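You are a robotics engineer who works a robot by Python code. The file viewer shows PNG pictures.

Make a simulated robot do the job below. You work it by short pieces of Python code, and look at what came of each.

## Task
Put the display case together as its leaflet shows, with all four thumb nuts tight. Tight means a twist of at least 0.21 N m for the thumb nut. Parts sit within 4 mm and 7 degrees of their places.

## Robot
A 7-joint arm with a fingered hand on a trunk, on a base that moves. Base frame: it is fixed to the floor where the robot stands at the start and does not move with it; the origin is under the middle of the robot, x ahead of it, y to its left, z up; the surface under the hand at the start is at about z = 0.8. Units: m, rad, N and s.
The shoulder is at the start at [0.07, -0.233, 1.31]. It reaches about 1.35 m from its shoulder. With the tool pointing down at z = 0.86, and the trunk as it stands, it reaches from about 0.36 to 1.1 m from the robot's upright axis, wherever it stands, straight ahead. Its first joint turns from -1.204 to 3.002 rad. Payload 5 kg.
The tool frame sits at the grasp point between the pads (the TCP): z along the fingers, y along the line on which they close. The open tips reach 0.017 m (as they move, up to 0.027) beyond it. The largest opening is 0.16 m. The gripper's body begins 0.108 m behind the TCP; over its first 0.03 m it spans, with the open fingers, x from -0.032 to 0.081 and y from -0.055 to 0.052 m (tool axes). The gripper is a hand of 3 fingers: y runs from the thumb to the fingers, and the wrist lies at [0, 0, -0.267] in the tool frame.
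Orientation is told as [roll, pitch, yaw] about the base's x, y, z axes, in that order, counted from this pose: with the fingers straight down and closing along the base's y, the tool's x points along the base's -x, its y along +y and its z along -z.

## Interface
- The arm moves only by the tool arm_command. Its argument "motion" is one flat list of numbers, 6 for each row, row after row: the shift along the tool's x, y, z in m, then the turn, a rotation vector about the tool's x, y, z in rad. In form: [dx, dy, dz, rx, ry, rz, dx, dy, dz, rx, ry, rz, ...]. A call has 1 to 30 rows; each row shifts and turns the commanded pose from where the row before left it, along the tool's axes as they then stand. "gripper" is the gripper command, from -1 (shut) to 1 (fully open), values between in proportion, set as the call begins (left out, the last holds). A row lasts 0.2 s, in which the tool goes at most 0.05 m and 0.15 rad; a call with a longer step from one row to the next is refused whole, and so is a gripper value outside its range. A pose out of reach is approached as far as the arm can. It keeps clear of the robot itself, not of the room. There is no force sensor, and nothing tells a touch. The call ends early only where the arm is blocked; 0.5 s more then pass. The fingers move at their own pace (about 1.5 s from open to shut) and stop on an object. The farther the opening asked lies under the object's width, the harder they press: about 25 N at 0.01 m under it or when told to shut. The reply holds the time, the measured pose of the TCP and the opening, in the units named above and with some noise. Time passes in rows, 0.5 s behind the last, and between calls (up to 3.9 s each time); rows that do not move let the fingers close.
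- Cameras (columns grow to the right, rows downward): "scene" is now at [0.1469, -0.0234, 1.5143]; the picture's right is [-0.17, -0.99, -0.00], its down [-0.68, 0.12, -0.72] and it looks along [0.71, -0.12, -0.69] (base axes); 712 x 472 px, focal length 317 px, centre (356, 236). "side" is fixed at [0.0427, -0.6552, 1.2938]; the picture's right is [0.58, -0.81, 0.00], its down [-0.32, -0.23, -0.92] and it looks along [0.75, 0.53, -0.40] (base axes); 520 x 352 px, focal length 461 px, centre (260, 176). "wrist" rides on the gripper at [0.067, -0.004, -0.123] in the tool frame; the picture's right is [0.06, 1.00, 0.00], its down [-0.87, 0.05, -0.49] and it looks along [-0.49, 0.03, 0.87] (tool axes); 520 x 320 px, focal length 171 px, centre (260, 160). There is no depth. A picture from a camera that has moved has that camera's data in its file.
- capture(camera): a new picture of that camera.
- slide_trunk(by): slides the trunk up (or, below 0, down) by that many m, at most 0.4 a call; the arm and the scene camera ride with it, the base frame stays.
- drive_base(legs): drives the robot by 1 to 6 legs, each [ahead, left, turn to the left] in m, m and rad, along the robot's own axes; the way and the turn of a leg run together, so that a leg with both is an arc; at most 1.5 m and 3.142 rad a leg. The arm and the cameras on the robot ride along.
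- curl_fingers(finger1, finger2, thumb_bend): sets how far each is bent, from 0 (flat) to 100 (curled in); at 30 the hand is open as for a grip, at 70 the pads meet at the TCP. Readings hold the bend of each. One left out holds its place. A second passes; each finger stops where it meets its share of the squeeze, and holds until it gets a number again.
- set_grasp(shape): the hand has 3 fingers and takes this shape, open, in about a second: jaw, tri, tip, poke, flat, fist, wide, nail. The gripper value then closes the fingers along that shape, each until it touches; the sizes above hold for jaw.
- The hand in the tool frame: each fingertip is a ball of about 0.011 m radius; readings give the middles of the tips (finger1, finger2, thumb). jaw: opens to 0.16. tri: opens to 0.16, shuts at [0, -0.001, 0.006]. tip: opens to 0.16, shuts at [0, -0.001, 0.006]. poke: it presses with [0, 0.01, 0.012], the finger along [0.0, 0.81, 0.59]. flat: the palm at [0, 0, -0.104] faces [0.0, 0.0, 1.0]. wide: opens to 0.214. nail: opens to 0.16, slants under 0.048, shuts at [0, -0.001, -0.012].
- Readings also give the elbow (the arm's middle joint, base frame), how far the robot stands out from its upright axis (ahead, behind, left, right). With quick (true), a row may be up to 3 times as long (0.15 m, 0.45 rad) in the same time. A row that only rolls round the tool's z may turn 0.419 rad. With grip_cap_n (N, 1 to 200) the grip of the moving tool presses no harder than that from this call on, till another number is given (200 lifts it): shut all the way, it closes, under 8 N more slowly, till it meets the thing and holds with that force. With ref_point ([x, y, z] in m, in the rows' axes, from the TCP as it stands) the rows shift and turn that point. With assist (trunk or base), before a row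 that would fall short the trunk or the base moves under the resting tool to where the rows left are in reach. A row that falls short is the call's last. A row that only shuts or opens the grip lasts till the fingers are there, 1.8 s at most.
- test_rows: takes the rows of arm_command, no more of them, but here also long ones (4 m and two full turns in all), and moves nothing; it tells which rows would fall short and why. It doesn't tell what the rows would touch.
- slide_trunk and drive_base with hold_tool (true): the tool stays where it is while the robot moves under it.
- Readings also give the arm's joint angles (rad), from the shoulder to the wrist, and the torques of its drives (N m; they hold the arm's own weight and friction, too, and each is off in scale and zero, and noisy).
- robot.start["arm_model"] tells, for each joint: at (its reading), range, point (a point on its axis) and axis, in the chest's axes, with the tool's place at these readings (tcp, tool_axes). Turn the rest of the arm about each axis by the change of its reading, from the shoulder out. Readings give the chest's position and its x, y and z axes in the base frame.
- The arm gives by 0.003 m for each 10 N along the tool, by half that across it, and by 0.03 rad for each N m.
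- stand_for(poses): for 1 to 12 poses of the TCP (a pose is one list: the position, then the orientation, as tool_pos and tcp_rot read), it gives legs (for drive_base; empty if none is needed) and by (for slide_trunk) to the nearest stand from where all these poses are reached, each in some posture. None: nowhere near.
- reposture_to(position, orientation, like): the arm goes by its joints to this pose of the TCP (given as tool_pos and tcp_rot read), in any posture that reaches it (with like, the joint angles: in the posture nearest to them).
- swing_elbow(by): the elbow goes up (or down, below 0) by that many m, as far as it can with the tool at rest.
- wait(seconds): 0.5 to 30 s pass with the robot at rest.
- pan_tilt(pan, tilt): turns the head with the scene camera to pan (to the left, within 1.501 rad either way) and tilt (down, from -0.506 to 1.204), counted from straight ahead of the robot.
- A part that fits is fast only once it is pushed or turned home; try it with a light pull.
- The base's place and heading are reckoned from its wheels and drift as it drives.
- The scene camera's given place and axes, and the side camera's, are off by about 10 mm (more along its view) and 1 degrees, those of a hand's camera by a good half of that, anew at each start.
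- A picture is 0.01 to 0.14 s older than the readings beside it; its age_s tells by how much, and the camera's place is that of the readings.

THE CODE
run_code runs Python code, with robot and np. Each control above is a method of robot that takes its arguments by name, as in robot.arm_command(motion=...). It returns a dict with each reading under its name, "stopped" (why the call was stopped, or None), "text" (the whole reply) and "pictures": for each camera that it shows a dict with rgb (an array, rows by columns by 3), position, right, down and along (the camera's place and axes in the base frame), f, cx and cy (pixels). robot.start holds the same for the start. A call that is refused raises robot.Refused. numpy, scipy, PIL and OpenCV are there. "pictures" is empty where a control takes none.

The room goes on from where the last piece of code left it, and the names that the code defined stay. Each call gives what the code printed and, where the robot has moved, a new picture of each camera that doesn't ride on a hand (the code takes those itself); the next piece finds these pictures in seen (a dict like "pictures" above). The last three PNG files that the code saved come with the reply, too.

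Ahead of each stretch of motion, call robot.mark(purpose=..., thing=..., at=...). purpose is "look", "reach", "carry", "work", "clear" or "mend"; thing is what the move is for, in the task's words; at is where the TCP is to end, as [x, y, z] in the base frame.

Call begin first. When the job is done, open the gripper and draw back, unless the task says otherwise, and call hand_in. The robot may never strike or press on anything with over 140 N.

Request:
begin()

```text
The code runs in /workdir/runs/start0.
t: 0.0
tool_pos: [0.6447, -0.476, 1.0971]
tcp_rot: [0.001, 0.002, 0.001]
gripper_width: 0.1596
shape: jaw
bend: [30.0, 30.0, 30.0]
fingertips: [[0.0149, 0.0902, 0.0069], [-0.0149, 0.0904, 0.0069], [0.0003, -0.0927, 0.0047]]
joint angles: [-0.476, 2.306, 0.319, 2.03, -1.025, 0.443, 0.883]
joint torques: [36.81, 25.78, 10.16, -7.45, -0.1, -0.01, -0.15]
elbow: [0.2791, -0.6418, 1.6374]
trunk travel left (down, up): [-0.7, 0.24]
robot x, y, heading: [0.0007, -0.0019, 0.004]
stands out: [0.707, 0.28, 0.28, 0.752]
chest position: [0.0052, -0.0069, 1.3106]
chest axes: [[1.0, 0.0, -0.0033], [0.0, 1.0, 0.0051], [0.0033, -0.0051, 1.0]]
head pan, tilt: [-0.169, 0.764]
at 0 s; pictures: scene, side
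```

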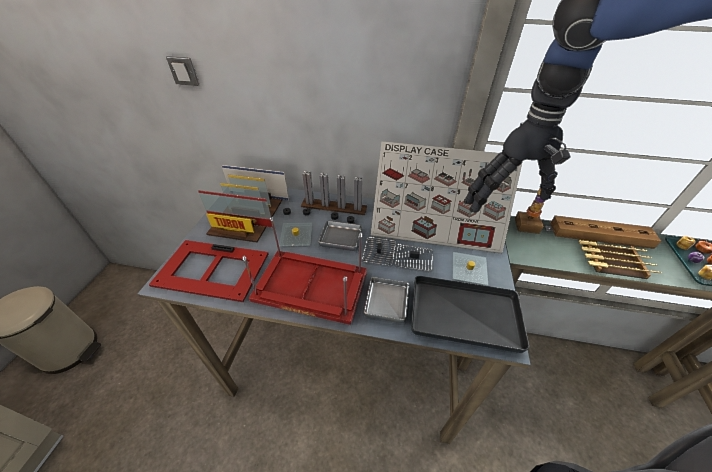

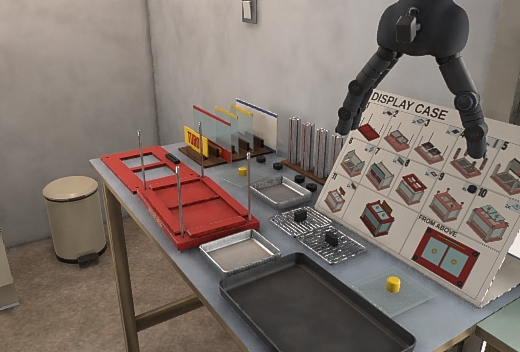

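```python
from PIL import Image
import json
print(robot.start.keys())
print(robot.start['arm_model'])
def save(p,name,box=None,s=3):
    im=Image.fromarray(np.asarray(p['rgb']).astype(np.uint8))
    if box: im=im.crop(box)
    im=im.resize((int(im.width*s),int(im.height*s)),Image.LANCZOS); im.save(name)
w=robot.capture(camera='wrist'); print(w.keys()); print({k:v for k,v in w['pictures']['wrist'].items() if k!='rgb'})
w=w['pictures']['wrist']
sc=robot.capture(camera='scene')['pictures']['scene']
sd=robot.capture(camera='side')['pictures']['side']
save(w,'w.png',s=2.5)
save(sc,'sc.png',(130,130,540,370),3.5)
save(sd,'sd.png',(300,70,520,310),5)
```

```text
dict_keys(['stopped', 'text', 't', 'tool_pos', 'tcp_rot', 'gripper_width', 'shape', 'bend', 'fingertips', 'joint angles', 'joint torques', 'elbow', 'trunk travel left (down, up)', 'robot x, y, heading', 'stands out', 'chest position', 'chest axes', 'head pan, tilt', 'pictures', 'arm_model'])
{'at': [-0.47647, 2.3061, 0.31887, 2.02982, -1.02503, 0.44331, 0.88296], 'range': [[-1.15192, 2.96706], [-0.40143, 2.56563], [-2.56563, 2.56563], [0.03491, 2.51327], [-1.46608, 1.46608], [-2.00713, 2.00713], [-3.00197, 3.00197]], 'point': [[0.0657, -0.1386, 0.0015], [0.0657, -0.2266, 0.0019], [0.1171, -0.351, 0.1032], [0.2732, -0.6335, 0.3308], [0.6037, -0.4366, 0.1482], [0.6354, -0.4631, 0.0635], [0.6357, -0.4636, 0.0085]], 'axis': [[0.0, -1.0, 0.0051], [-0.8902, 0.0023, 0.4556], [0.3056, -0.7386, 0.6009], [0.0418, 0.6409, 0.7665], [0.6954, -0.5695, 0.4383], [0.6349, 0.7726, -0.0035], [0.0057, -0.0093, -0.9999]], 'slides': [False, False, False, False, False, False, False], 'tcp': [0.6369, -0.4655, -0.2032], 'tool_axes': [[-1.0, 0.0, -0.0057], [0.0, 1.0, -0.0093], [0.0057, -0.0093, -0.9999]]}
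dict_keys(['stopped', 'text', 'taken', 'pictures'])
{'position': array([ 0.5779, -0.4813,  1.2185]), 'right': array([-6.160e-02,  9.981e-01,  9.000e-04]), 'down': array([0.8696, 0.0532, 0.4909]), 'along': array([ 0.4899,  0.0311, -0.8712]), 'f': 171.3, 'cx': 260.0, 'cy': 160.0, 'age_s': 0.049}
at 0 s; pictures: w.png, sc.png, sd.png
```

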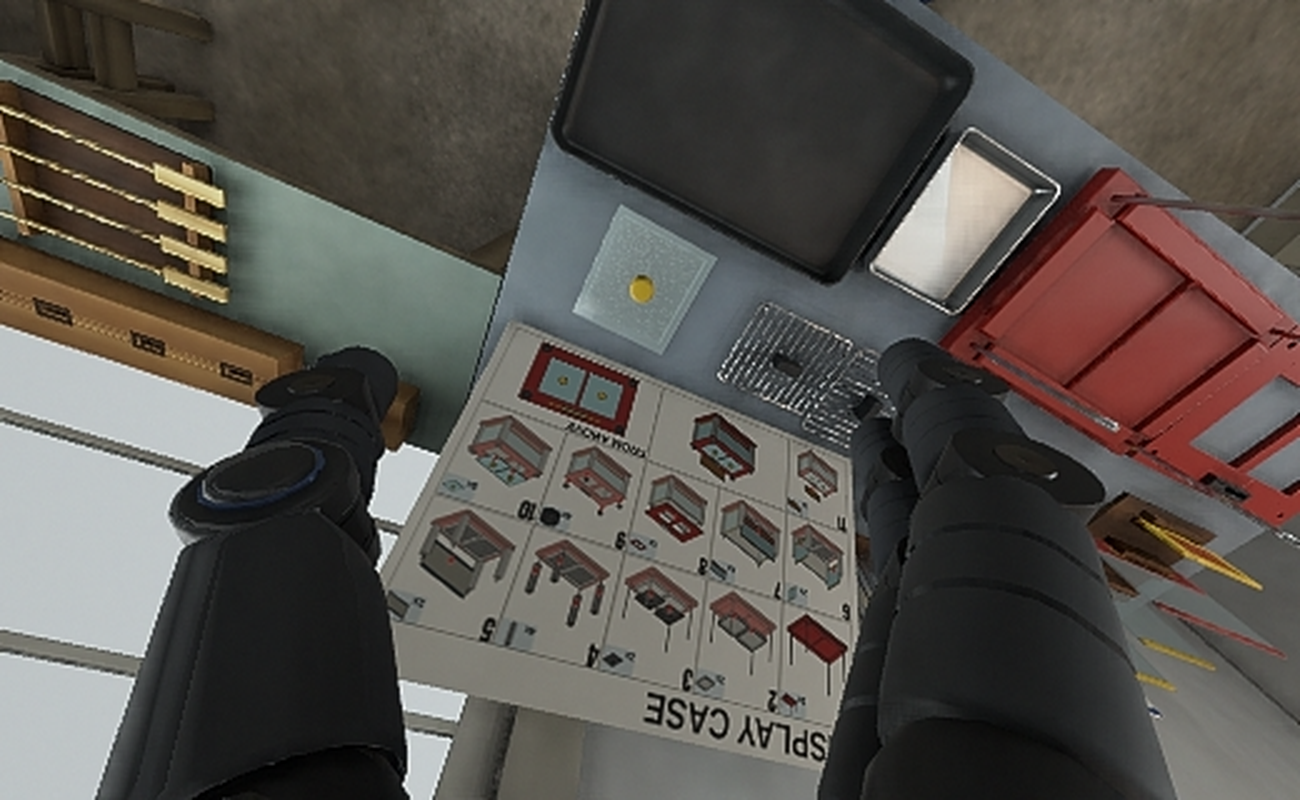

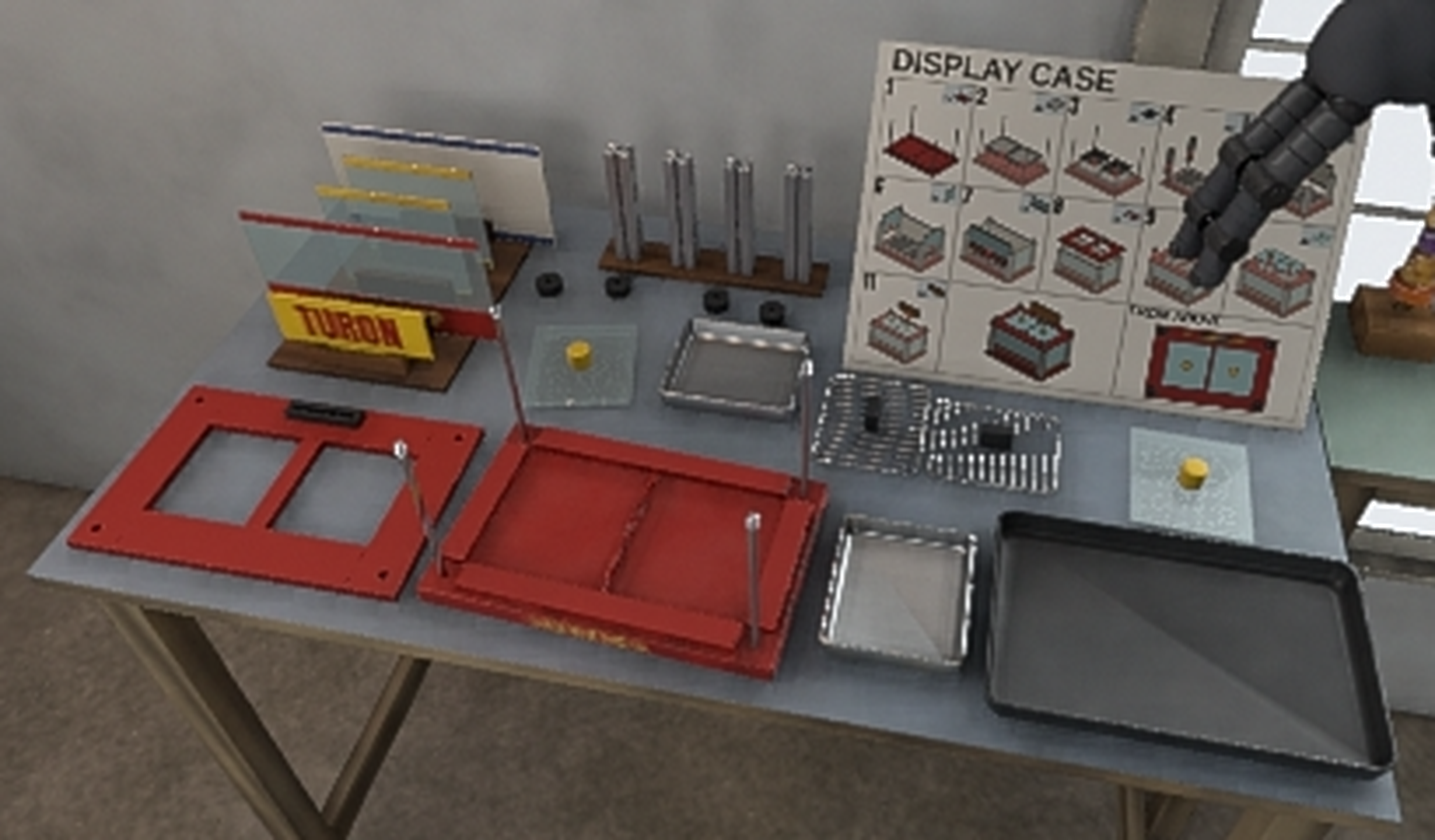

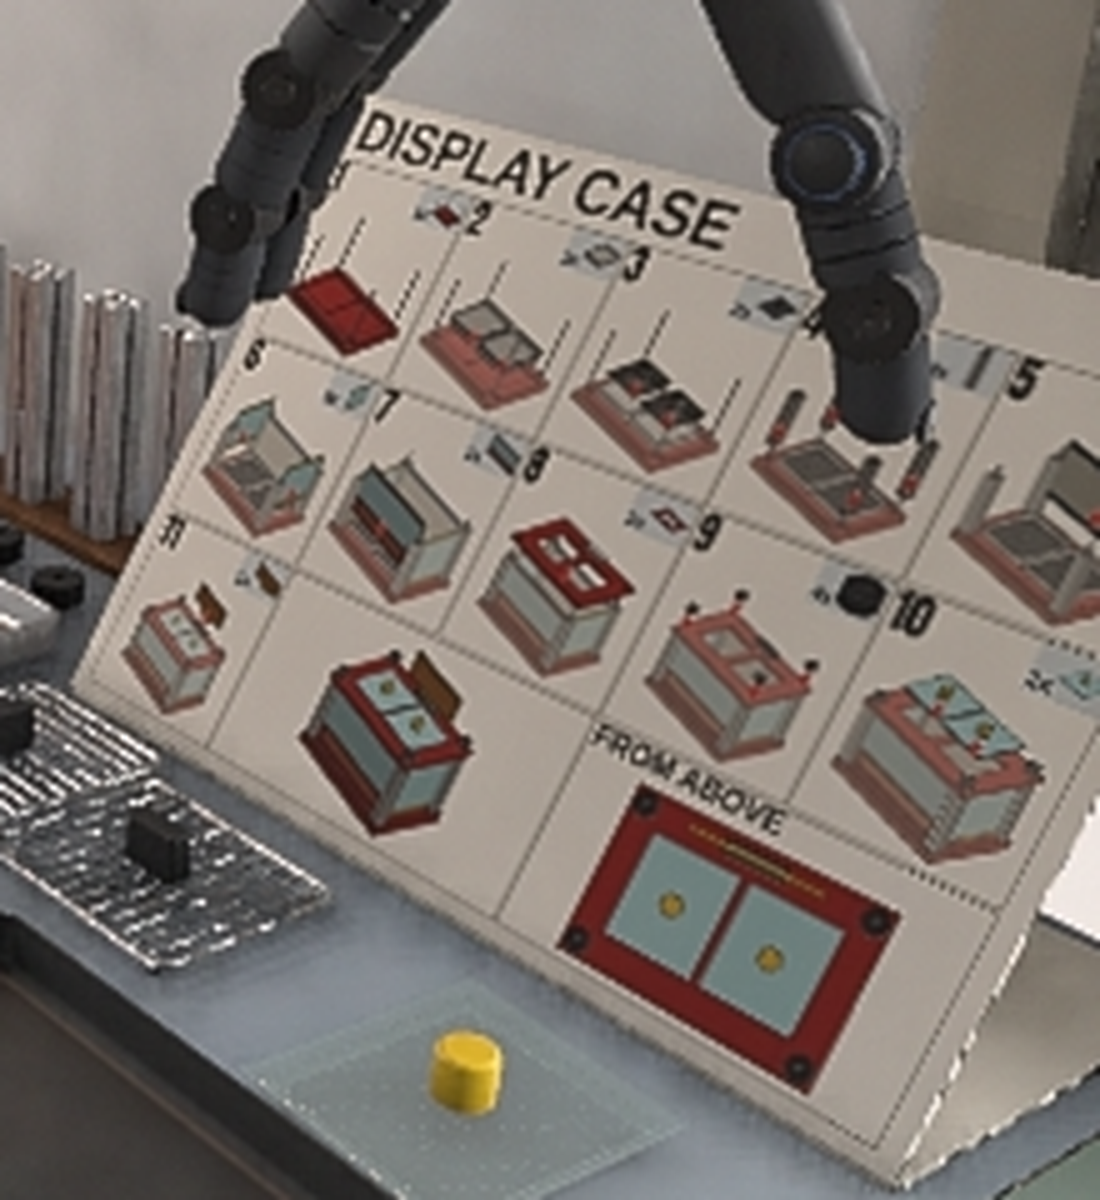

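```python
import time, cv2
def cap(cam,n=6):
    ps=[robot.capture(camera=cam)['pictures'][cam] for i in range(n)]
    p=dict(ps[-1]); p['rgb']=np.mean([q['rgb'].astype(float) for q in ps],0)
    for k in ['position','right','down','along']:
        p[k]=np.mean([q[k] for q in ps],0)
    return p
def save(p,name,box=None,s=3,gam=1.0,grid=0):
    a=np.clip(np.asarray(p['rgb'],float),0,255)
    a=255*(a/255)**gam
    im=Image.fromarray(a.astype(np.uint8))
    if box is None: box=(0,0,im.width,im.height)
    im=im.crop(box)
    im=im.resize((int(im.width*s),int(im.height*s)),Image.BICUBIC)
    if grid:
        from PIL import ImageDraw
        d=ImageDraw.Draw(im)
        for u in range((box[0]//grid+1)*grid,box[2],grid):
            X=(u-box[0]+.5)*s; d.line([X,0,X,8],fill=(0,255,0)); d.text((X-8,9),str(u),fill=(0,255,0))
        for v in range((box[1]//grid+1)*grid,box[3],grid):
            Y=(v-box[1]+.5)*s; d.line([0,Y,8,Y],fill=(0,255,0)); d.text((10,Y-5),str(v),fill=(0,255,0))
    im.save(name)
t0=time.time()
sc0=cap('scene',10); sd0=cap('side',10); w0=cap('wrist',10)
print(time.time()-t0)
for p in (sc0,sd0,w0): print({k:v for k,v in p.items() if k!='rgb'})
save(sd0,'a.png',(80,90,340,290),5.5,.8,20)
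save(sc0,'b.png',(135,155,375,330),6,.8,20)
w0r=dict(w0); w0r['rgb']=w0['rgb'][::-1,::-1]
save(w0r,'c.png',(160,10,380,200),6,.7)
```

```text
8.791102886199951
{'position': array([ 0.1469, -0.0234,  1.5143]), 'right': array([-0.1685, -0.9857, -0.0044]), 'down': array([-0.684 ,  0.1201, -0.7195]), 'along': array([ 0.7097, -0.1182, -0.6945]), 'f': 316.6, 'cx': 356.0, 'cy': 236.0, 'age_s': 0.041}
{'position': array([ 0.0427, -0.6552,  1.2938]), 'right': array([ 0.5798, -0.8147,  0.    ]), 'down': array([-0.3225, -0.2295, -0.9183]), 'along': array([ 0.7482,  0.5325, -0.3958]), 'f': 460.6, 'cx': 260.0, 'cy': 176.0, 'age_s': 0.032}
{'position': array([ 0.5779, -0.4813,  1.2185]), 'right': array([-6.160e-02,  9.981e-01,  9.000e-04]), 'down': array([0.8696, 0.0532, 0.4909]), 'along': array([ 0.4899,  0.0311, -0.8712]), 'f': 171.3, 'cx': 260.0, 'cy': 160.0, 'age_s': 0.049}
at 0 s; pictures: a.png, b.png, c.png
```

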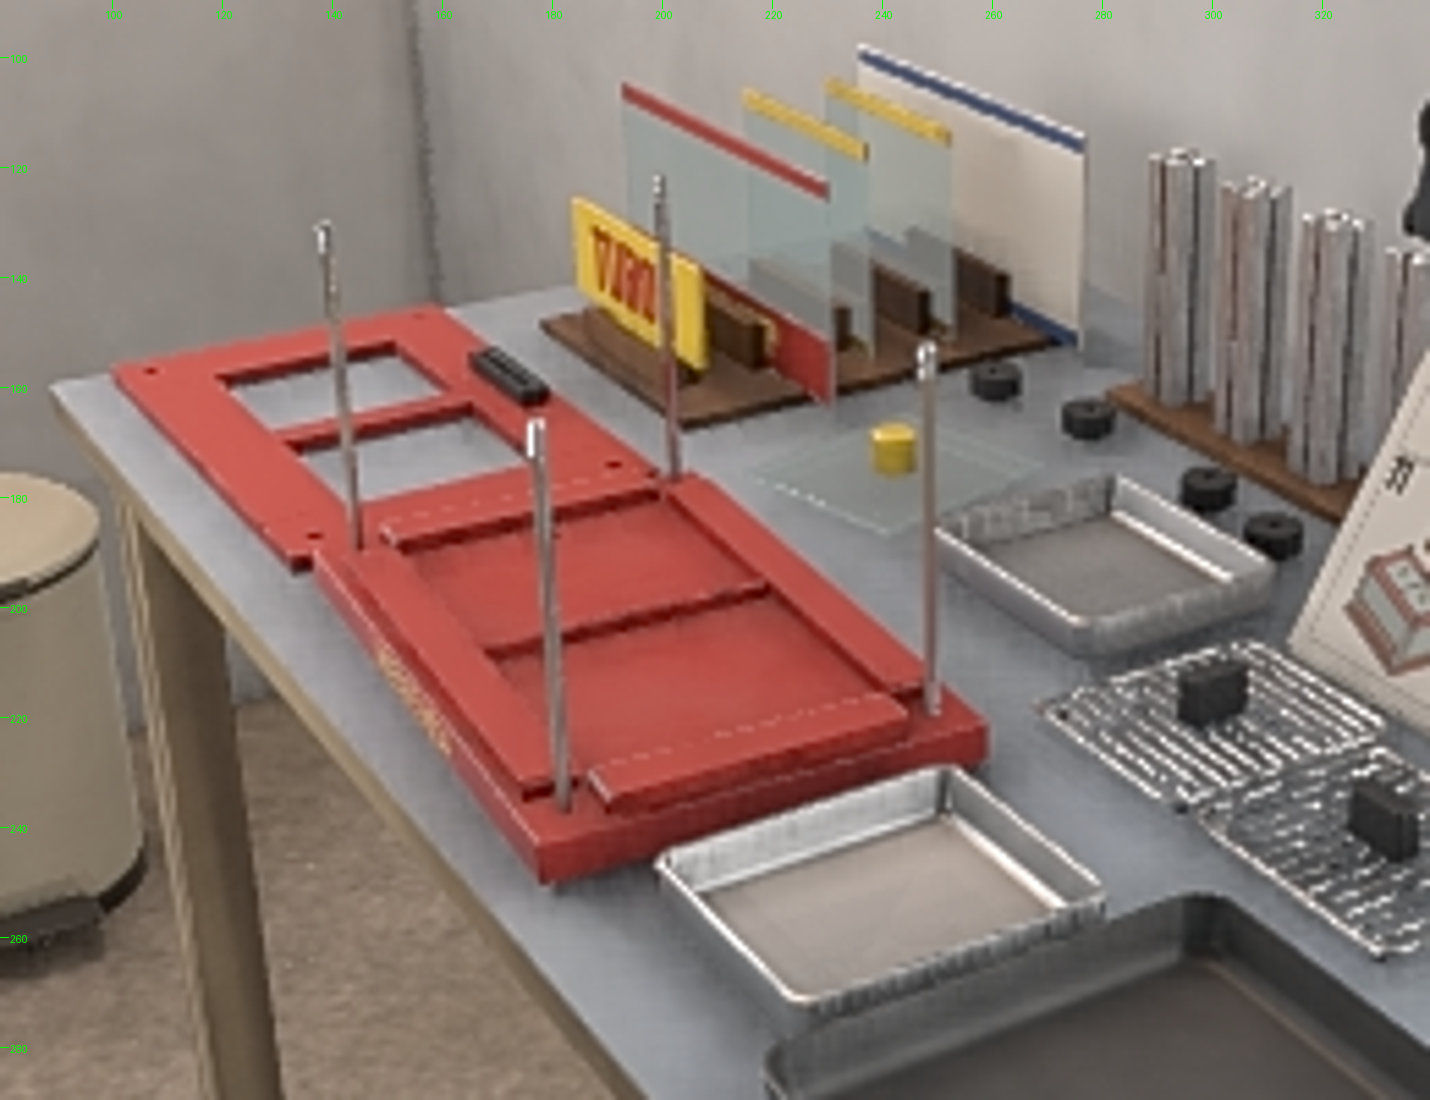

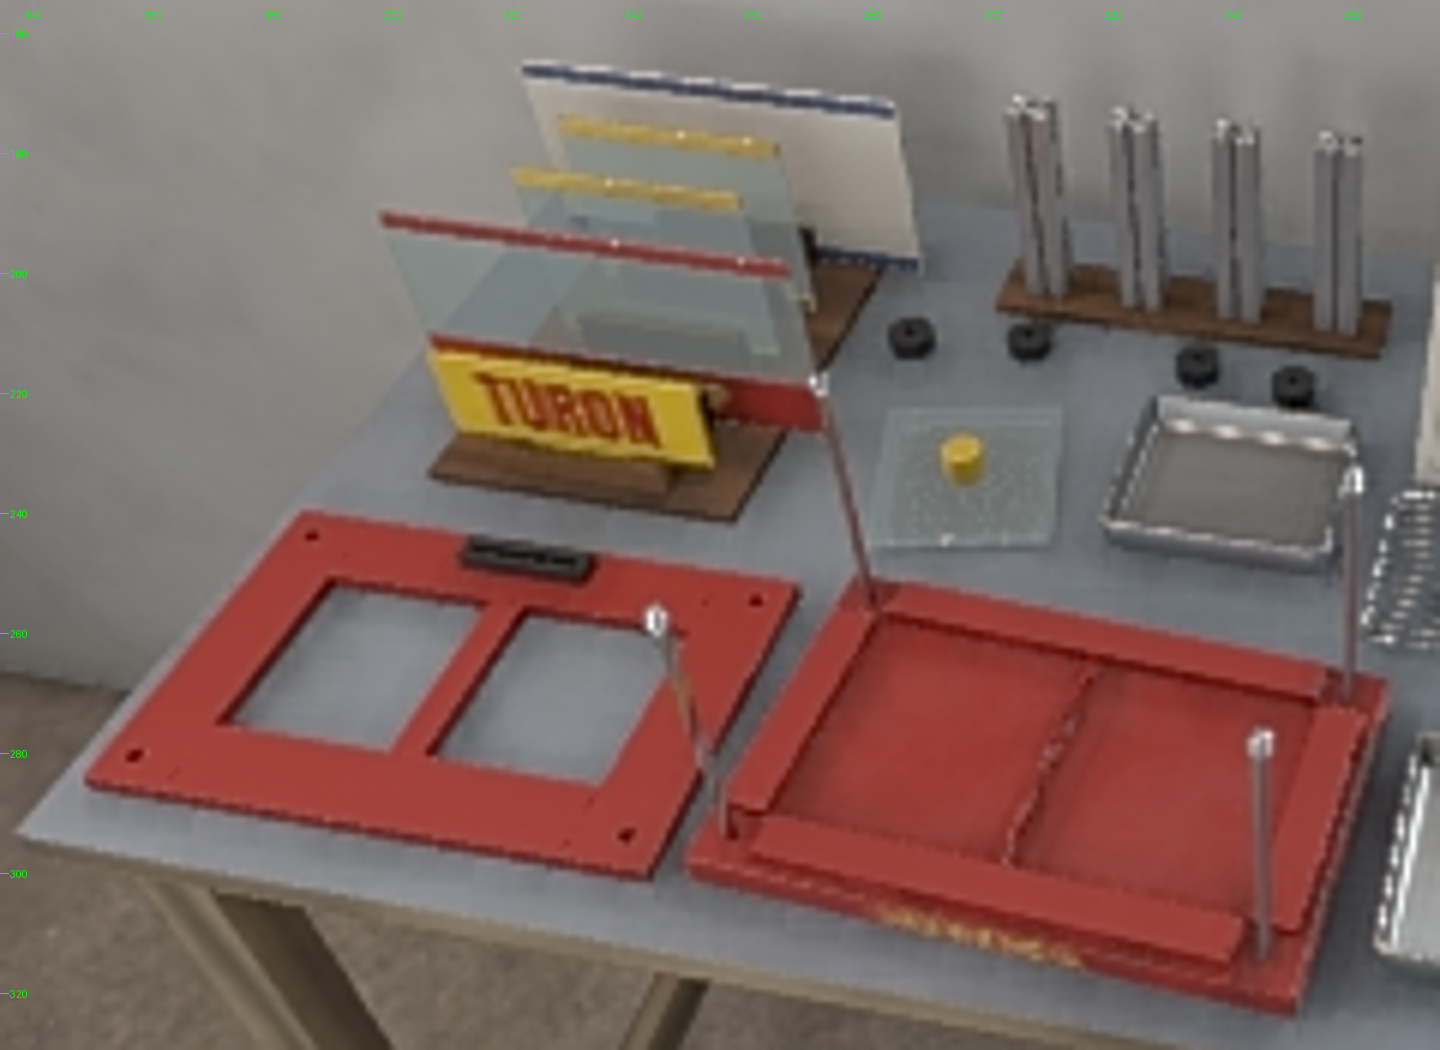

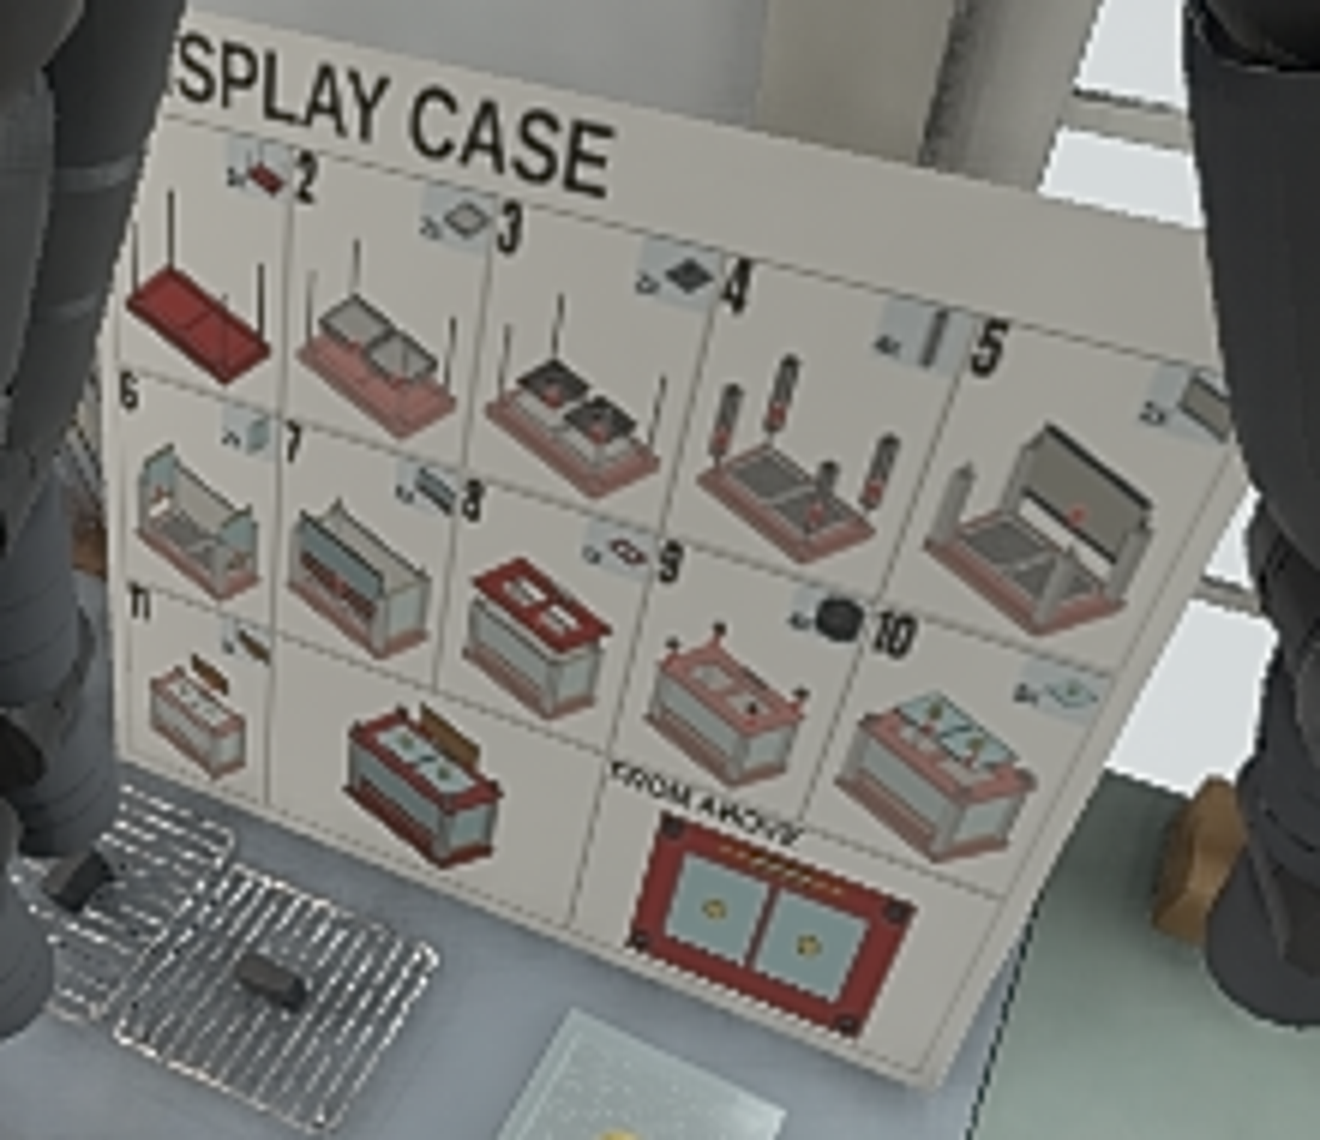

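```python
save(sd0,'a.png',(190,180,460,352),5.3,.8,20)
save(sc0,'b.png',(315,205,545,375),6,.8,20)
save(w0,'c.png',(200,0,520,260),4.5,.7,20)
```

```text
at 0 s; pictures: a.png, b.png, c.png
```

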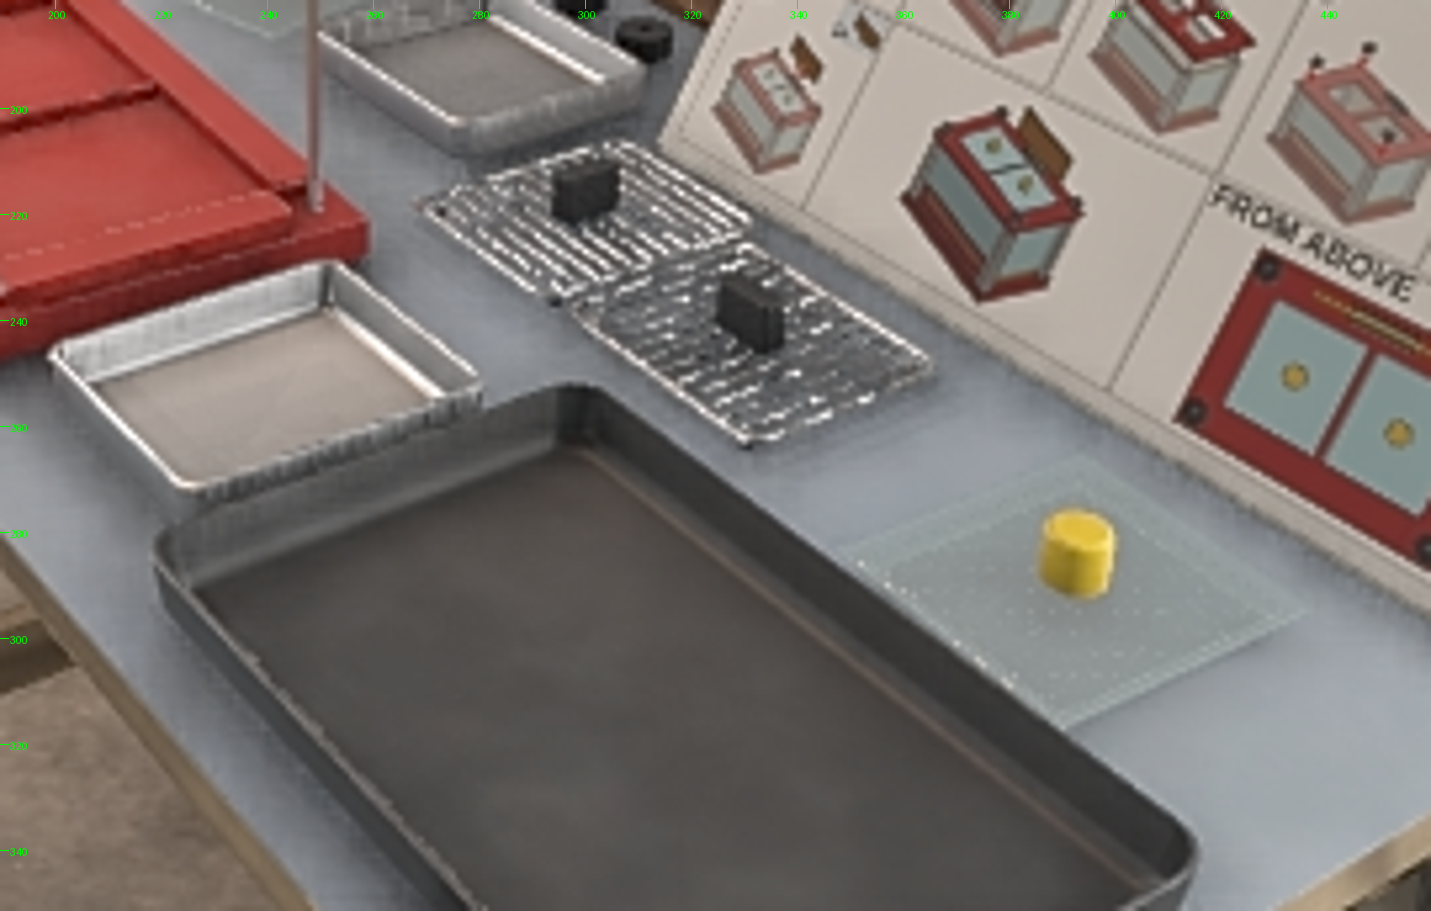

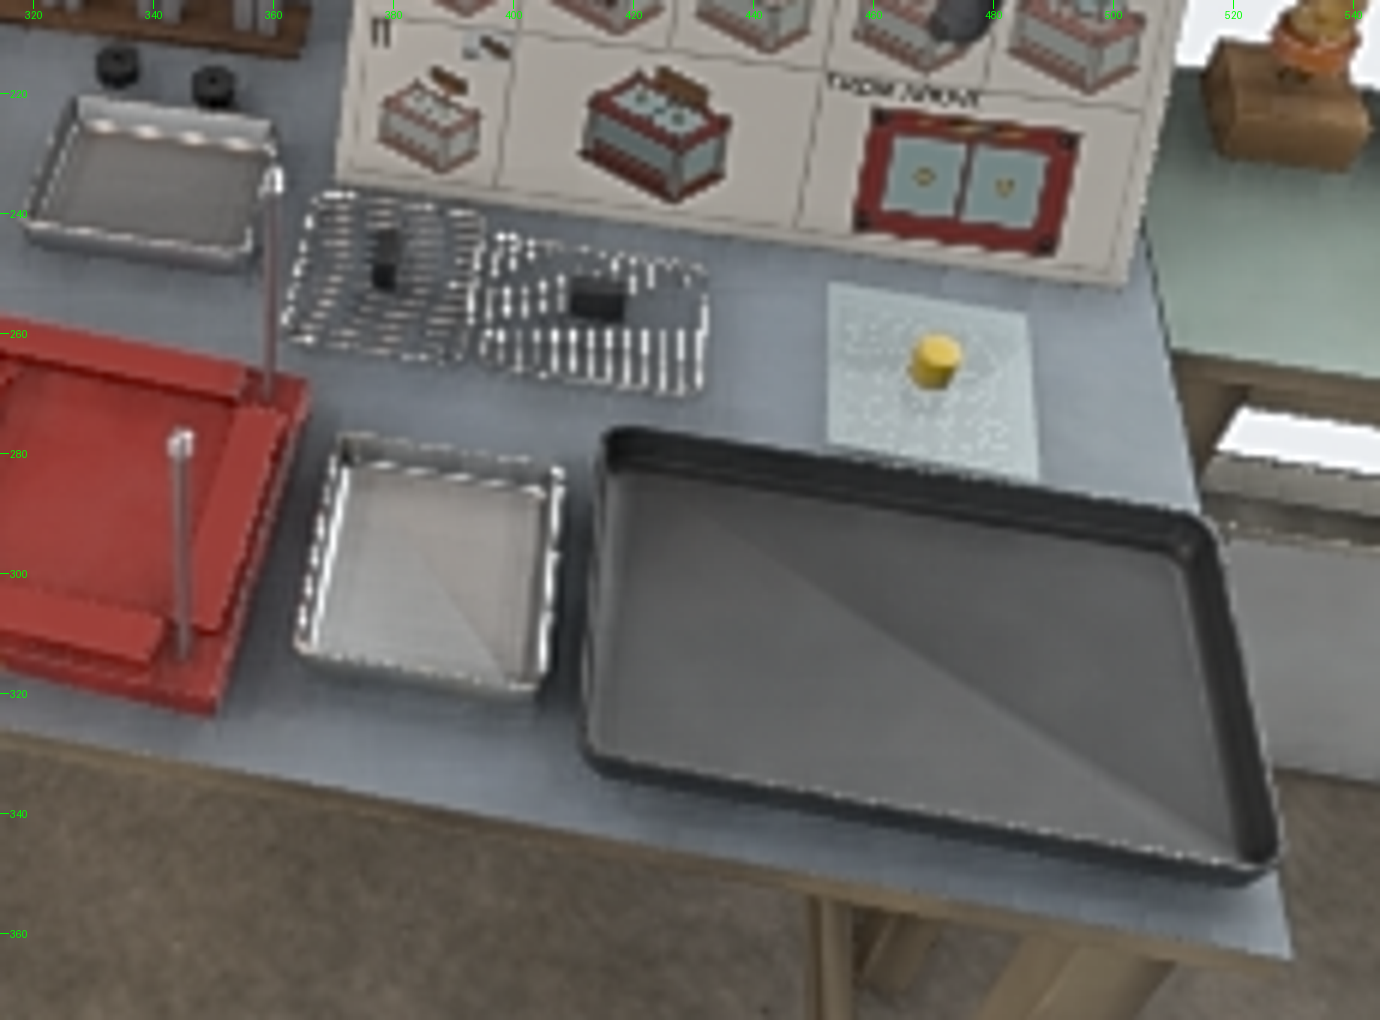

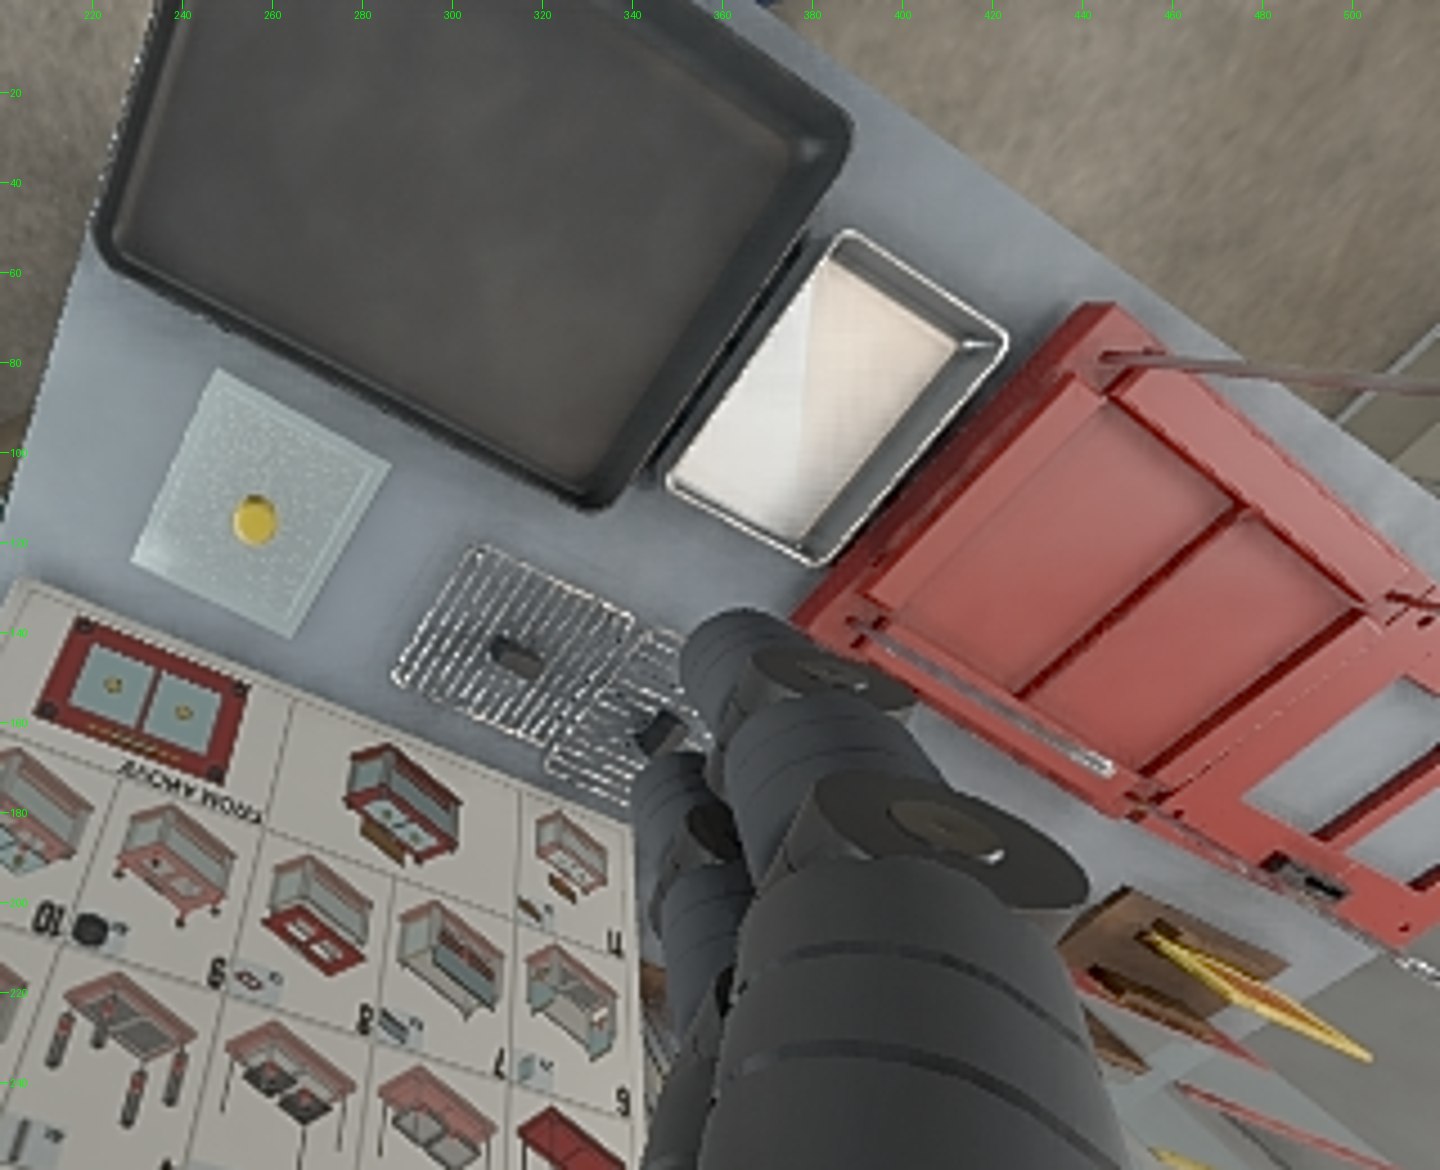

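```python
from scipy.spatial.transform import Rotation as Rot
from scipy.optimize import least_squares
np.set_printoptions(precision=4,suppress=True,linewidth=160)
def camR(p):
    R=np.array([p['right'],p['down'],p['along']]).T
    U,_,Vt=np.linalg.svd(R); return U@Vt
def proj(p,X):
    X=np.asarray(X,float); c=(X-p['position'])@camR(p)
    return np.stack([p['cx']+p['f']*c[...,0]/c[...,2],p['cy']+p['f']*c[...,1]/c[...,2]],-1)
def ray(p,uv):
    d=camR(p)@np.array([(uv[0]-p['cx'])/p['f'],(uv[1]-p['cy'])/p['f'],1]); return d/np.linalg.norm(d)
def onz(p,uv,z):
    d=ray(p,uv); return p['position']+d*(z-p['position'][2])/d[2]
def tri(obs):
    A=np.zeros((3,3));b=np.zeros(3)
    for p,uv in obs:
        d=ray(p,uv);M=np.eye(3)-np.outer(d,d);A+=M;b+=M@p['position']
    return np.linalg.solve(A,b)
def adj(p,d):
    q=dict(p);R=camR(p);R2=R@Rot.from_rotvec(d[3:6]).as_matrix()
    q['position']=p['position']+R@d[:3];q['right'],q['down'],q['along']=R2.T;return q
OBS={}
def add(cam,box,s,d):
    for k,(X,Y) in d.items(): OBS.setdefault(k,{})[cam]=np.array([box[0]+X/s,box[1]+Y/s])
add('sd0',(80,90),5.5,dict(rFRt=(536,420),rFRb=(564,810),rBRt=(926,344),rBRb=(933,713),rFLt=(324,223),rFLb=(358,548),rBLt=(660,176),rBLb=(674,482),
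 hFL=(151,371),hFR=(314,536),hBL=(418,316),hBR=(614,465),fFL=(113,367),fFR=(293,559),fBL=(436,305),fBR=(660,472),bFR=(540,846),bBR=(988,724),bFL=(316,550),bBL=(695,473),
 n1=(995,371),n2=(1088,408),n3=(1208,478),n4=(1273,524),kL=(895,433),tFL=(50,384),fpL=(623,84),fpR=(829,186),s1L=(742,89),s1R=(868,146),s2L=(826,78),s2R=(951,131),bpL=(859,45),bpR=(1085,134),sgL=(572,198),sgR=(703,259),p1=(1181,156),p2=(1254,185),p3=(1335,217)))
add('sc0',(135,155),6,dict(rFRt=(1260,738),rFRb=(1264,958),rBRt=(1354,472),rBRb=(1348,703),rFLt=(655,612),rFLb=(733,832),rBLt=(819,377),rBLb=(875,606),
 hFL=(134,755),hFR=(626,834),hBL=(312,536),hBR=(755,601),fFL=(85,779),fFR=(651,875),fBL=(304,511),fBR=(799,585),bFR=(1297,997),bBR=(1390,680),bFL=(686,865),bBL=(857,573),
 n1=(911,331),n2=(1030,334),n3=(1198,360),n4=(1293,380),kL=(962,448),tFL=(17,832),fpL=(380,212),fpR=(790,265),s1L=(511,169),s1R=(741,196),s2L=(557,117),s2R=(778,142),bpL=(523,64),bpR=(893,102),sgL=(431,350),sgR=(699,391),p1=(1030,105),p2=(1132,117),p3=(1236,129)))
add('sd0',(190,180),5.3,dict(kR=(1078,528),lRBL=(1085,455),lRBR=(1307,611),h2=(750,295),h1=(586,170),LkL=(1294,376),LkR=(1398,434),LnFL=(1193,411),LnBL=(1268,266)))
add('sc0',(315,205),6,dict(kR=(938,350),lRBL=(829,282),lRBR=(1027,314),LkL=(924,176),LkR=(1005,187),LnFL=(862,221),LnBL=(879,118),LnBR=(1070,140),LnFR=(1045,245),h2=(599,285),h1=(387,246)))
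add('w0',(200,0),4.5,dict(kR=(254,523),lRBL=(291,638),lRBR=(131,560),LkL=(184,712),LkR=(113,685),LnFL=(240,689),LnBL=(216,775),LnBR=(47,709),LnFR=(85,624),rFRb=(1104,357),rBRb=(853,623),rBRt=(1112,768),rBLb=(1135,797),bFR=(1114,304),h2=(520,662),hBL=(1405,928),sgL=(1372,1057)))
CAM={'sd0':sd0,'sc0':sc0,'w0':w0}
keys=[k for k in OBS if len(OBS[k])>1]
X0=np.array([tri([(CAM[c],uv) for c,uv in OBS[k].items()]) for k in keys])
cn=list(CAM)
def res(x):
    cs={c:adj(CAM[c],x[6*i:6*i+6]) for i,c in enumerate(cn)};X=x[18:].reshape(-1,3);r=[]
    for k,P in zip(keys,X):
        for c,uv in OBS[k].items(): r+=list((proj(cs[c],P)-uv)/0.5)
    for i,c in enumerate(cn):
        s=.55 if c[0]=='w' else 1
        r+=list(x[6*i:6*i+3]/(np.array([.006,.006,.01])*s))+list(x[6*i+3:6*i+6]/(.01*s))
    return np.array(r)
o=least_squares(res,np.r_[np.zeros(18),X0.ravel()],loss='soft_l1')
print(o.x[:18].reshape(3,6))
cs={c:adj(CAM[c],o.x[6*i:6*i+6]) for i,c in enumerate(cn)}
PT=dict(zip(keys,o.x[18:].reshape(-1,3)))
for k in keys: print(k,PT[k],[ (proj(cs[c],PT[k])-uv).round(1).tolist() for c,uv in OBS[k].items()])
```

```text
[[ 0.0023  0.0021 -0.0053 -0.0044  0.0028 -0.0072]
 [ 0.0036 -0.0101 -0.0053  0.0006  0.0236 -0.0013]
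 [ 0.0025 -0.0008  0.0027 -0.0019  0.0011  0.0007]]
rFRt [ 0.5837 -0.0916  0.9743] [[-0.1, 0.1], [0.0, -0.2]]
rFRb [ 0.5842 -0.0918  0.8249] [[-0.0, 0.2], [0.1, -0.0], [0.1, 0.1]]
rBRt [ 0.7167 -0.1533  0.9741] [[0.1, 0.4], [0.1, -0.1], [0.2, 0.1]]
rBRb [ 0.7181 -0.1536  0.8252] [[-0.5, -0.2], [-0.1, -1.1], [-0.8, -0.5]]
rFLt [0.6868 0.1306 0.9727] [[-0.0, 0.0], [0.0, -0.0]]
rFLb [0.6873 0.13   0.8267] [[0.1, -0.1], [-0.0, 0.2]]
rBLt [0.8204 0.0687 0.9713] [[-0.0, 0.1], [0.0, -0.1]]
rBLb [0.8165 0.0658 0.829 ] [[-0.3, -0.2], [-0.1, -1.1], [-0.3, -0.8]]
hFL [0.7934 0.41   0.8103] [[0.1, -0.1], [-0.0, 0.1]]
hFR [0.7053 0.1808 0.8119] [[0.2, -0.2], [-0.1, 0.4]]
hBL [0.9281 0.3548 0.8126] [[-0.1, 0.2], [0.1, -0.0], [0.1, 0.2]]
hBR [0.8423 0.1274 0.812 ] [[-0.0, 0.0], [0.0, -0.1]]
fFL [0.7828 0.4281 0.8111] [[-0.1, 0.1], [0.0, -0.1]]
fFR [0.6816 0.168  0.8125] [[-0.0, 0.0], [0.0, -0.1]]
fBL [0.9493 0.3631 0.8116] [[-0.0, 0.0], [0.0, -0.0]]
fBR [0.8509 0.1059 0.8109] [[-0.0, 0.0], [0.0, -0.1]]
bFR [ 0.5627 -0.1016  0.8255] [[0.1, -0.3], [-0.2, 0.2], [-0.2, -0.2]]
bBR [ 0.7248 -0.1759  0.8244] [[0.0, -0.0], [-0.0, 0.1]]
bFL [0.6798 0.1507 0.8217] [[-0.4, 0.3], [0.1, -0.8]]
bBL [0.8426 0.0753 0.8217] [[0.1, -0.1], [-0.0, 0.2]]
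n1 [1.0376 0.0428 0.8188] [[-0.0, 0.0], [0.0, -0.0]]
n2 [ 1.0218 -0.0252  0.8198] [[-0.0, 0.0], [0.0, -0.0]]
n3 [ 0.9823 -0.1182  0.8199] [[-0.0, 0.0], [0.0, -0.1]]
n4 [ 0.9547 -0.1687  0.8204] [[0.0, -0.0], [-0.0, 0.0]]
kL [0.9198 0.0177 0.8298] [[-0.1, 0.1], [0.0, -0.1]]
tFL [0.7637 0.4561 0.8016] [[0.1, -0.1], [-0.0, 0.1]]
fpL [1.0469 0.3041 0.9272] [[0.1, -0.2], [-0.1, 0.2]]
fpR [0.9647 0.0914 0.9274] [[0.1, -0.1], [-0.0, 0.1]]
s1L [1.0742 0.2406 0.9288] [[0.1, -0.1], [-0.0, 0.2]]
s1R [1.0296 0.1179 0.9279] [[0.1, -0.1], [-0.0, 0.1]]
s2L [1.1247 0.2219 0.9274] [[0.1, -0.1], [-0.1, 0.2]]
s2R [1.0767 0.0994 0.9286] [[0.1, -0.2], [-0.1, 0.2]]
bpL [1.1837 0.2456 0.93  ] [[-0.1, 0.2], [0.1, -0.2]]
bpR [1.1059 0.0355 0.9306] [[-0.1, 0.1], [0.0, -0.1]]
sgL [0.9814 0.283  0.8812] [[0.3, -0.1], [-0.0, 0.8], [0.1, 0.2]]
sgR [0.9264 0.1426 0.8885] [[-0.4, 0.4], [0.1, -1.4]]
p1 [ 1.0762 -0.0406  0.9393] [[-0.0, 0.1], [0.0, -0.1]]
p2 [ 1.053  -0.0952  0.9404] [[-0.0, 0.0], [0.0, -0.1]]
p3 [ 1.0312 -0.1502  0.9407] [[-0.0, 0.0], [0.0, -0.1]]
kR [ 0.6823 -0.4781  0.8341] [[0.2, 0.0], [0.3, 0.1], [0.6, 0.1]]
lRBL [ 0.7521 -0.4561  0.8134] [[-0.3, 0.0], [0.1, -0.0], [-0.4, 0.1]]
lRBR [ 0.7105 -0.5436  0.8151] [[0.4, -0.2], [-0.3, 0.5], [0.2, -0.2]]
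h2 [ 0.7507 -0.3289  0.8324] [[0.3, -0.0], [0.1, 0.8], [0.3, 0.2]]
h1 [ 0.7974 -0.231   0.8332] [[0.1, -0.1], [-0.0, 0.1]]
LkL [ 0.7825 -0.5122  0.8507] [[-0.0, -0.0], [-0.0, 0.1], [-0.1, 0.0]]
LkR [ 0.7677 -0.5495  0.8509] [[0.1, -0.1], [-0.2, 0.0], [0.0, -0.2]]
LnFL [ 0.779  -0.4827  0.8271] [[-0.1, 0.1], [0.1, -0.1], [-0.1, 0.1]]
LnBL [ 0.8066 -0.4926  0.8743] [[-0.1, 0.2], [0.1, -0.3], [0.0, 0.1]]
LnBR [ 0.7692 -0.5776  0.8784] [[-0.1, -0.1], [-0.0, -0.1]]
LnFR [ 0.7437 -0.5673  0.8292] [[0.1, 0.1], [0.1, 0.1]]
at 0 s; pictures: none, as the robot has not moved
```

```python
AM=robot.start['arm_model']
q_at=np.array(AM['at']);QR=np.array(AM['range']);AP=np.array(AM['point']);AX=np.array(AM['axis']);AX/=np.linalg.norm(AX,axis=1)[:,None]
def fk(q):
    R=np.eye(3);t=np.zeros(3);pts=[];axs=[]
    for i in range(7):
        p=R@AP[i]+t;a=R@AX[i];pts.append(p);axs.append(a)
        Ri=Rot.from_rotvec(a*(q[i]-q_at[i])).as_matrix();R=Ri@R;t=Ri@(t-p)+p
    return R@np.array(AM['tcp'])+t,R@np.array(AM['tool_axes']).T,np.array(pts),np.array(axs)
R0=np.diag([-1.,1,-1])
def rpy2R(r): return Rot.from_euler('xyz',r).as_matrix()@R0
def R2rpy(R): return Rot.from_matrix(R@R0.T).as_euler('xyz')
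def Ryaw(y): return rpy2R([0,0,y])
def ik(p,R,q0,w=0.02):
    def f(q):
        P,Rq,_,_=fk(q)
        return np.r_[(P-p)*10,Rot.from_matrix(Rq@R.T).as_rotvec()*3,w*(q-q0)]
    o=least_squares(f,np.clip(q0,QR[:,0]+.06,QR[:,1]-.06),bounds=(QR[:,0]+.05,QR[:,1]-.05))
    return o.x,np.linalg.norm(o.fun[:6])
D=np.radians
th=D(-21.3)
tasks=dict(back=(1.145,.14,.92,69),backup=(1.145,.14,1.02,69),back2=(1.145,.14,.92,-111),post1=(1.076,-.04,.93,-21),post1up=(1.076,-.04,1.1,-21),lidR=(.68,-.478,.83,-21),frame=(.817,.268,.82,-21),FR=(.584,-.092,1.12,-25),FL=(.687,.13,1.12,-25),pan=(.575,-.22,.82,69),pan2=(.575,-.22,.82,-111),frontp=(.635,.02,1.08,65),sign=(.95,.21,.88,69))
for (a,b,h) in [(0.12,0.35,-21),(0.10,0.45,-21),(0.12,0.25,0)]:
    S=np.array([a*np.cos(th)-b*np.sin(th),a*np.sin(th)+b*np.cos(th),1.31]);Rb=Rot.from_euler('z',D(h)).as_matrix()
    print('stand',S,h)
    for k,v in tasks.items():
        q,e=ik(Rb.T@(np.array(v[:3])-S),Rb.T@Ryaw(D(v[3])),q_at)
        print('  ',k,q.round(2),round(e,3),'elbow',fk(q)[2][3].round(2))
print(robot.stand_for(poses=[[v[0],v[1],v[2],0,0,D(v[3])] for v in list(tasks.values())[:12]])['text'])
```

```text
stand [0.2389 0.2825 1.31  ] -21
   back [-1.1   2.52  0.94  1.96 -0.55  0.11 -0.21] 3.151 elbow [ 0.5  -0.53  0.2 ]
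   backup [-1.1   2.52  1.07  1.93 -0.66  0.17 -0.18] 2.854 elbow [ 0.5  -0.53  0.2 ]
   back2 [-1.1   2.52  0.94  1.96 -0.55  0.11  2.93] 3.151 elbow [ 0.5  -0.53  0.2 ]
   post1 [-1.1   2.52  0.89  1.86 -0.69  0.17  1.25] 1.917 elbow [ 0.5  -0.53  0.2 ]
   post1up [-1.1   2.52  1.16  1.78 -0.99  0.28  1.23] 1.535 elbow [ 0.5  -0.53  0.21]
   lidR [-0.98  2.27  0.29  1.77 -0.72  0.22  0.75] 0.0 elbow [ 0.39 -0.65  0.18]
   frame [-1.1   2.52  0.84  2.35 -0.52 -0.05  1.57] 2.828 elbow [ 0.5  -0.53  0.2 ]
   FR [-0.97  2.24  1.31  2.46 -1.42  0.46  1.62] 0.247 elbow [ 0.38 -0.64  0.21]
   FL [-1.1   2.52  1.49  2.43 -1.21  0.36  1.96] 0.727 elbow [ 0.49 -0.52  0.22]
   pan [-0.99  2.37  0.32  2.32 -0.68 -0.17 -0.38] 0.0 elbow [ 0.43 -0.61  0.2 ]
   pan2 [-1.04  2.28  0.42  2.32 -0.8  -0.18  2.75] 0.0 elbow [ 0.41 -0.64  0.17]
   frontp [-1.1   2.52  1.38  2.46 -1.32  0.33  0.34] 0.094 elbow [ 0.49 -0.52  0.21]
   sign [-1.1   2.52  0.92  2.19 -0.57  0.04 -0.07] 2.689 elbow [ 0.5  -0.53  0.2 ]
stand [0.2566 0.3829 1.31  ] -21
   back [-1.1   2.52  0.9   1.89 -0.6   0.14 -0.28] 2.582 elbow [ 0.5  -0.53  0.2 ]
   backup [-1.1   2.52  1.04  1.86 -0.74  0.2  -0.27] 2.29 elbow [ 0.5  -0.53  0.2 ]
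   back2 [-1.1   2.52  0.9   1.89 -0.6   0.14  2.87] 2.582 elbow [ 0.5  -0.53  0.2 ]
   post1 [-1.1   2.52  0.84  1.76 -0.75  0.22  1.15] 1.469 elbow [ 0.5  -0.53  0.2 ]
   post1up [-1.1   2.52  1.13  1.67 -1.09  0.32  1.09] 1.106 elbow [ 0.5  -0.53  0.21]
   lidR [-0.99  2.23  0.23  1.59 -0.7   0.33  0.59] 0.0 elbow [ 0.38 -0.66  0.17]
   frame [-1.1   2.52  0.79  2.32 -0.57 -0.05  1.52] 2.138 elbow [ 0.5  -0.53  0.19]
   FR [-0.47  2.18  0.66  2.46 -1.19  0.41  1.38] 0.017 elbow [ 0.25 -0.67  0.29]
   FL [-1.1   2.52  1.48  2.41 -1.38  0.39  1.88] 0.082 elbow [ 0.49 -0.52  0.22]
   pan [-0.87  2.24  0.16  2.21 -0.67 -0.08 -0.61] 0.0 elbow [ 0.36 -0.66  0.21]
   pan2 [-0.93  2.1   0.33  2.21 -0.85 -0.1   2.5 ] 0.0 elbow [ 0.32 -0.7   0.15]
   frontp [-1.1   2.29  1.36  2.46 -1.42  0.32  0.1 ] 0.08 elbow [ 0.42 -0.62  0.18]
   sign [-1.1   2.52  0.88  2.14 -0.64  0.06 -0.13] 2.041 elbow [ 0.5  -0.53  0.2 ]
stand [0.2026 0.1893 1.31  ] 0
   back [-1.1   2.52  0.84  1.78 -0.67  0.19 -0.02] 1.891 elbow [ 0.5  -0.53  0.2 ]
   backup [-1.1   2.52  0.99  1.73 -0.85  0.26 -0.04] 1.608 elbow [ 0.5  -0.53  0.2 ]
   back2 [-1.1   2.52  0.84  1.75 -0.69  0.22  2.95] 1.947 elbow [ 0.5  -0.53  0.2 ]
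   post1 [-1.1   2.52  0.77  1.7  -0.86  0.28  1.42] 0.675 elbow [ 0.5  -0.53  0.19]
   post1up [-1.1   2.52  1.1   1.57 -1.29  0.37  1.29] 0.333 elbow [ 0.5  -0.53  0.2 ]
   lidR [-0.42  1.96 -0.27  1.99 -0.79  0.07  0.85] 0.0 elbow [ 0.18 -0.75  0.18]
   frame [-1.1   2.52  0.78  2.26 -0.57 -0.02  1.84] 2.088 elbow [ 0.5  -0.53  0.19]
   FR [-0.79  2.11  1.11  2.46 -1.42  0.58  1.81] 0.773 elbow [ 0.3  -0.69  0.22]
   FL [-1.1   2.52  1.48  2.42 -1.34  0.38  2.27] 0.225 elbow [ 0.49 -0.52  0.22]
   pan [-1.1   1.82  0.58  2.46 -1.13 -0.31 -0.2 ] 0.071 elbow [ 0.22 -0.77  0.05]
   pan2 [-1.1   1.82  0.58  2.46 -1.13 -0.31  2.94] 0.072 elbow [ 0.22 -0.77  0.05]
   frontp [-1.1   2.38  1.37  2.46 -1.38  0.41  0.57] 0.433 elbow [ 0.46 -0.58  0.19]
   sign [-1.1   2.52  0.85  2.06 -0.67  0.09  0.17] 1.708 elbow [ 0.5  -0.53  0.2 ]
legs: [[0.225, 0.375, 0.0]]
by: -0.2
at 0 s; pictures: scene, side
```

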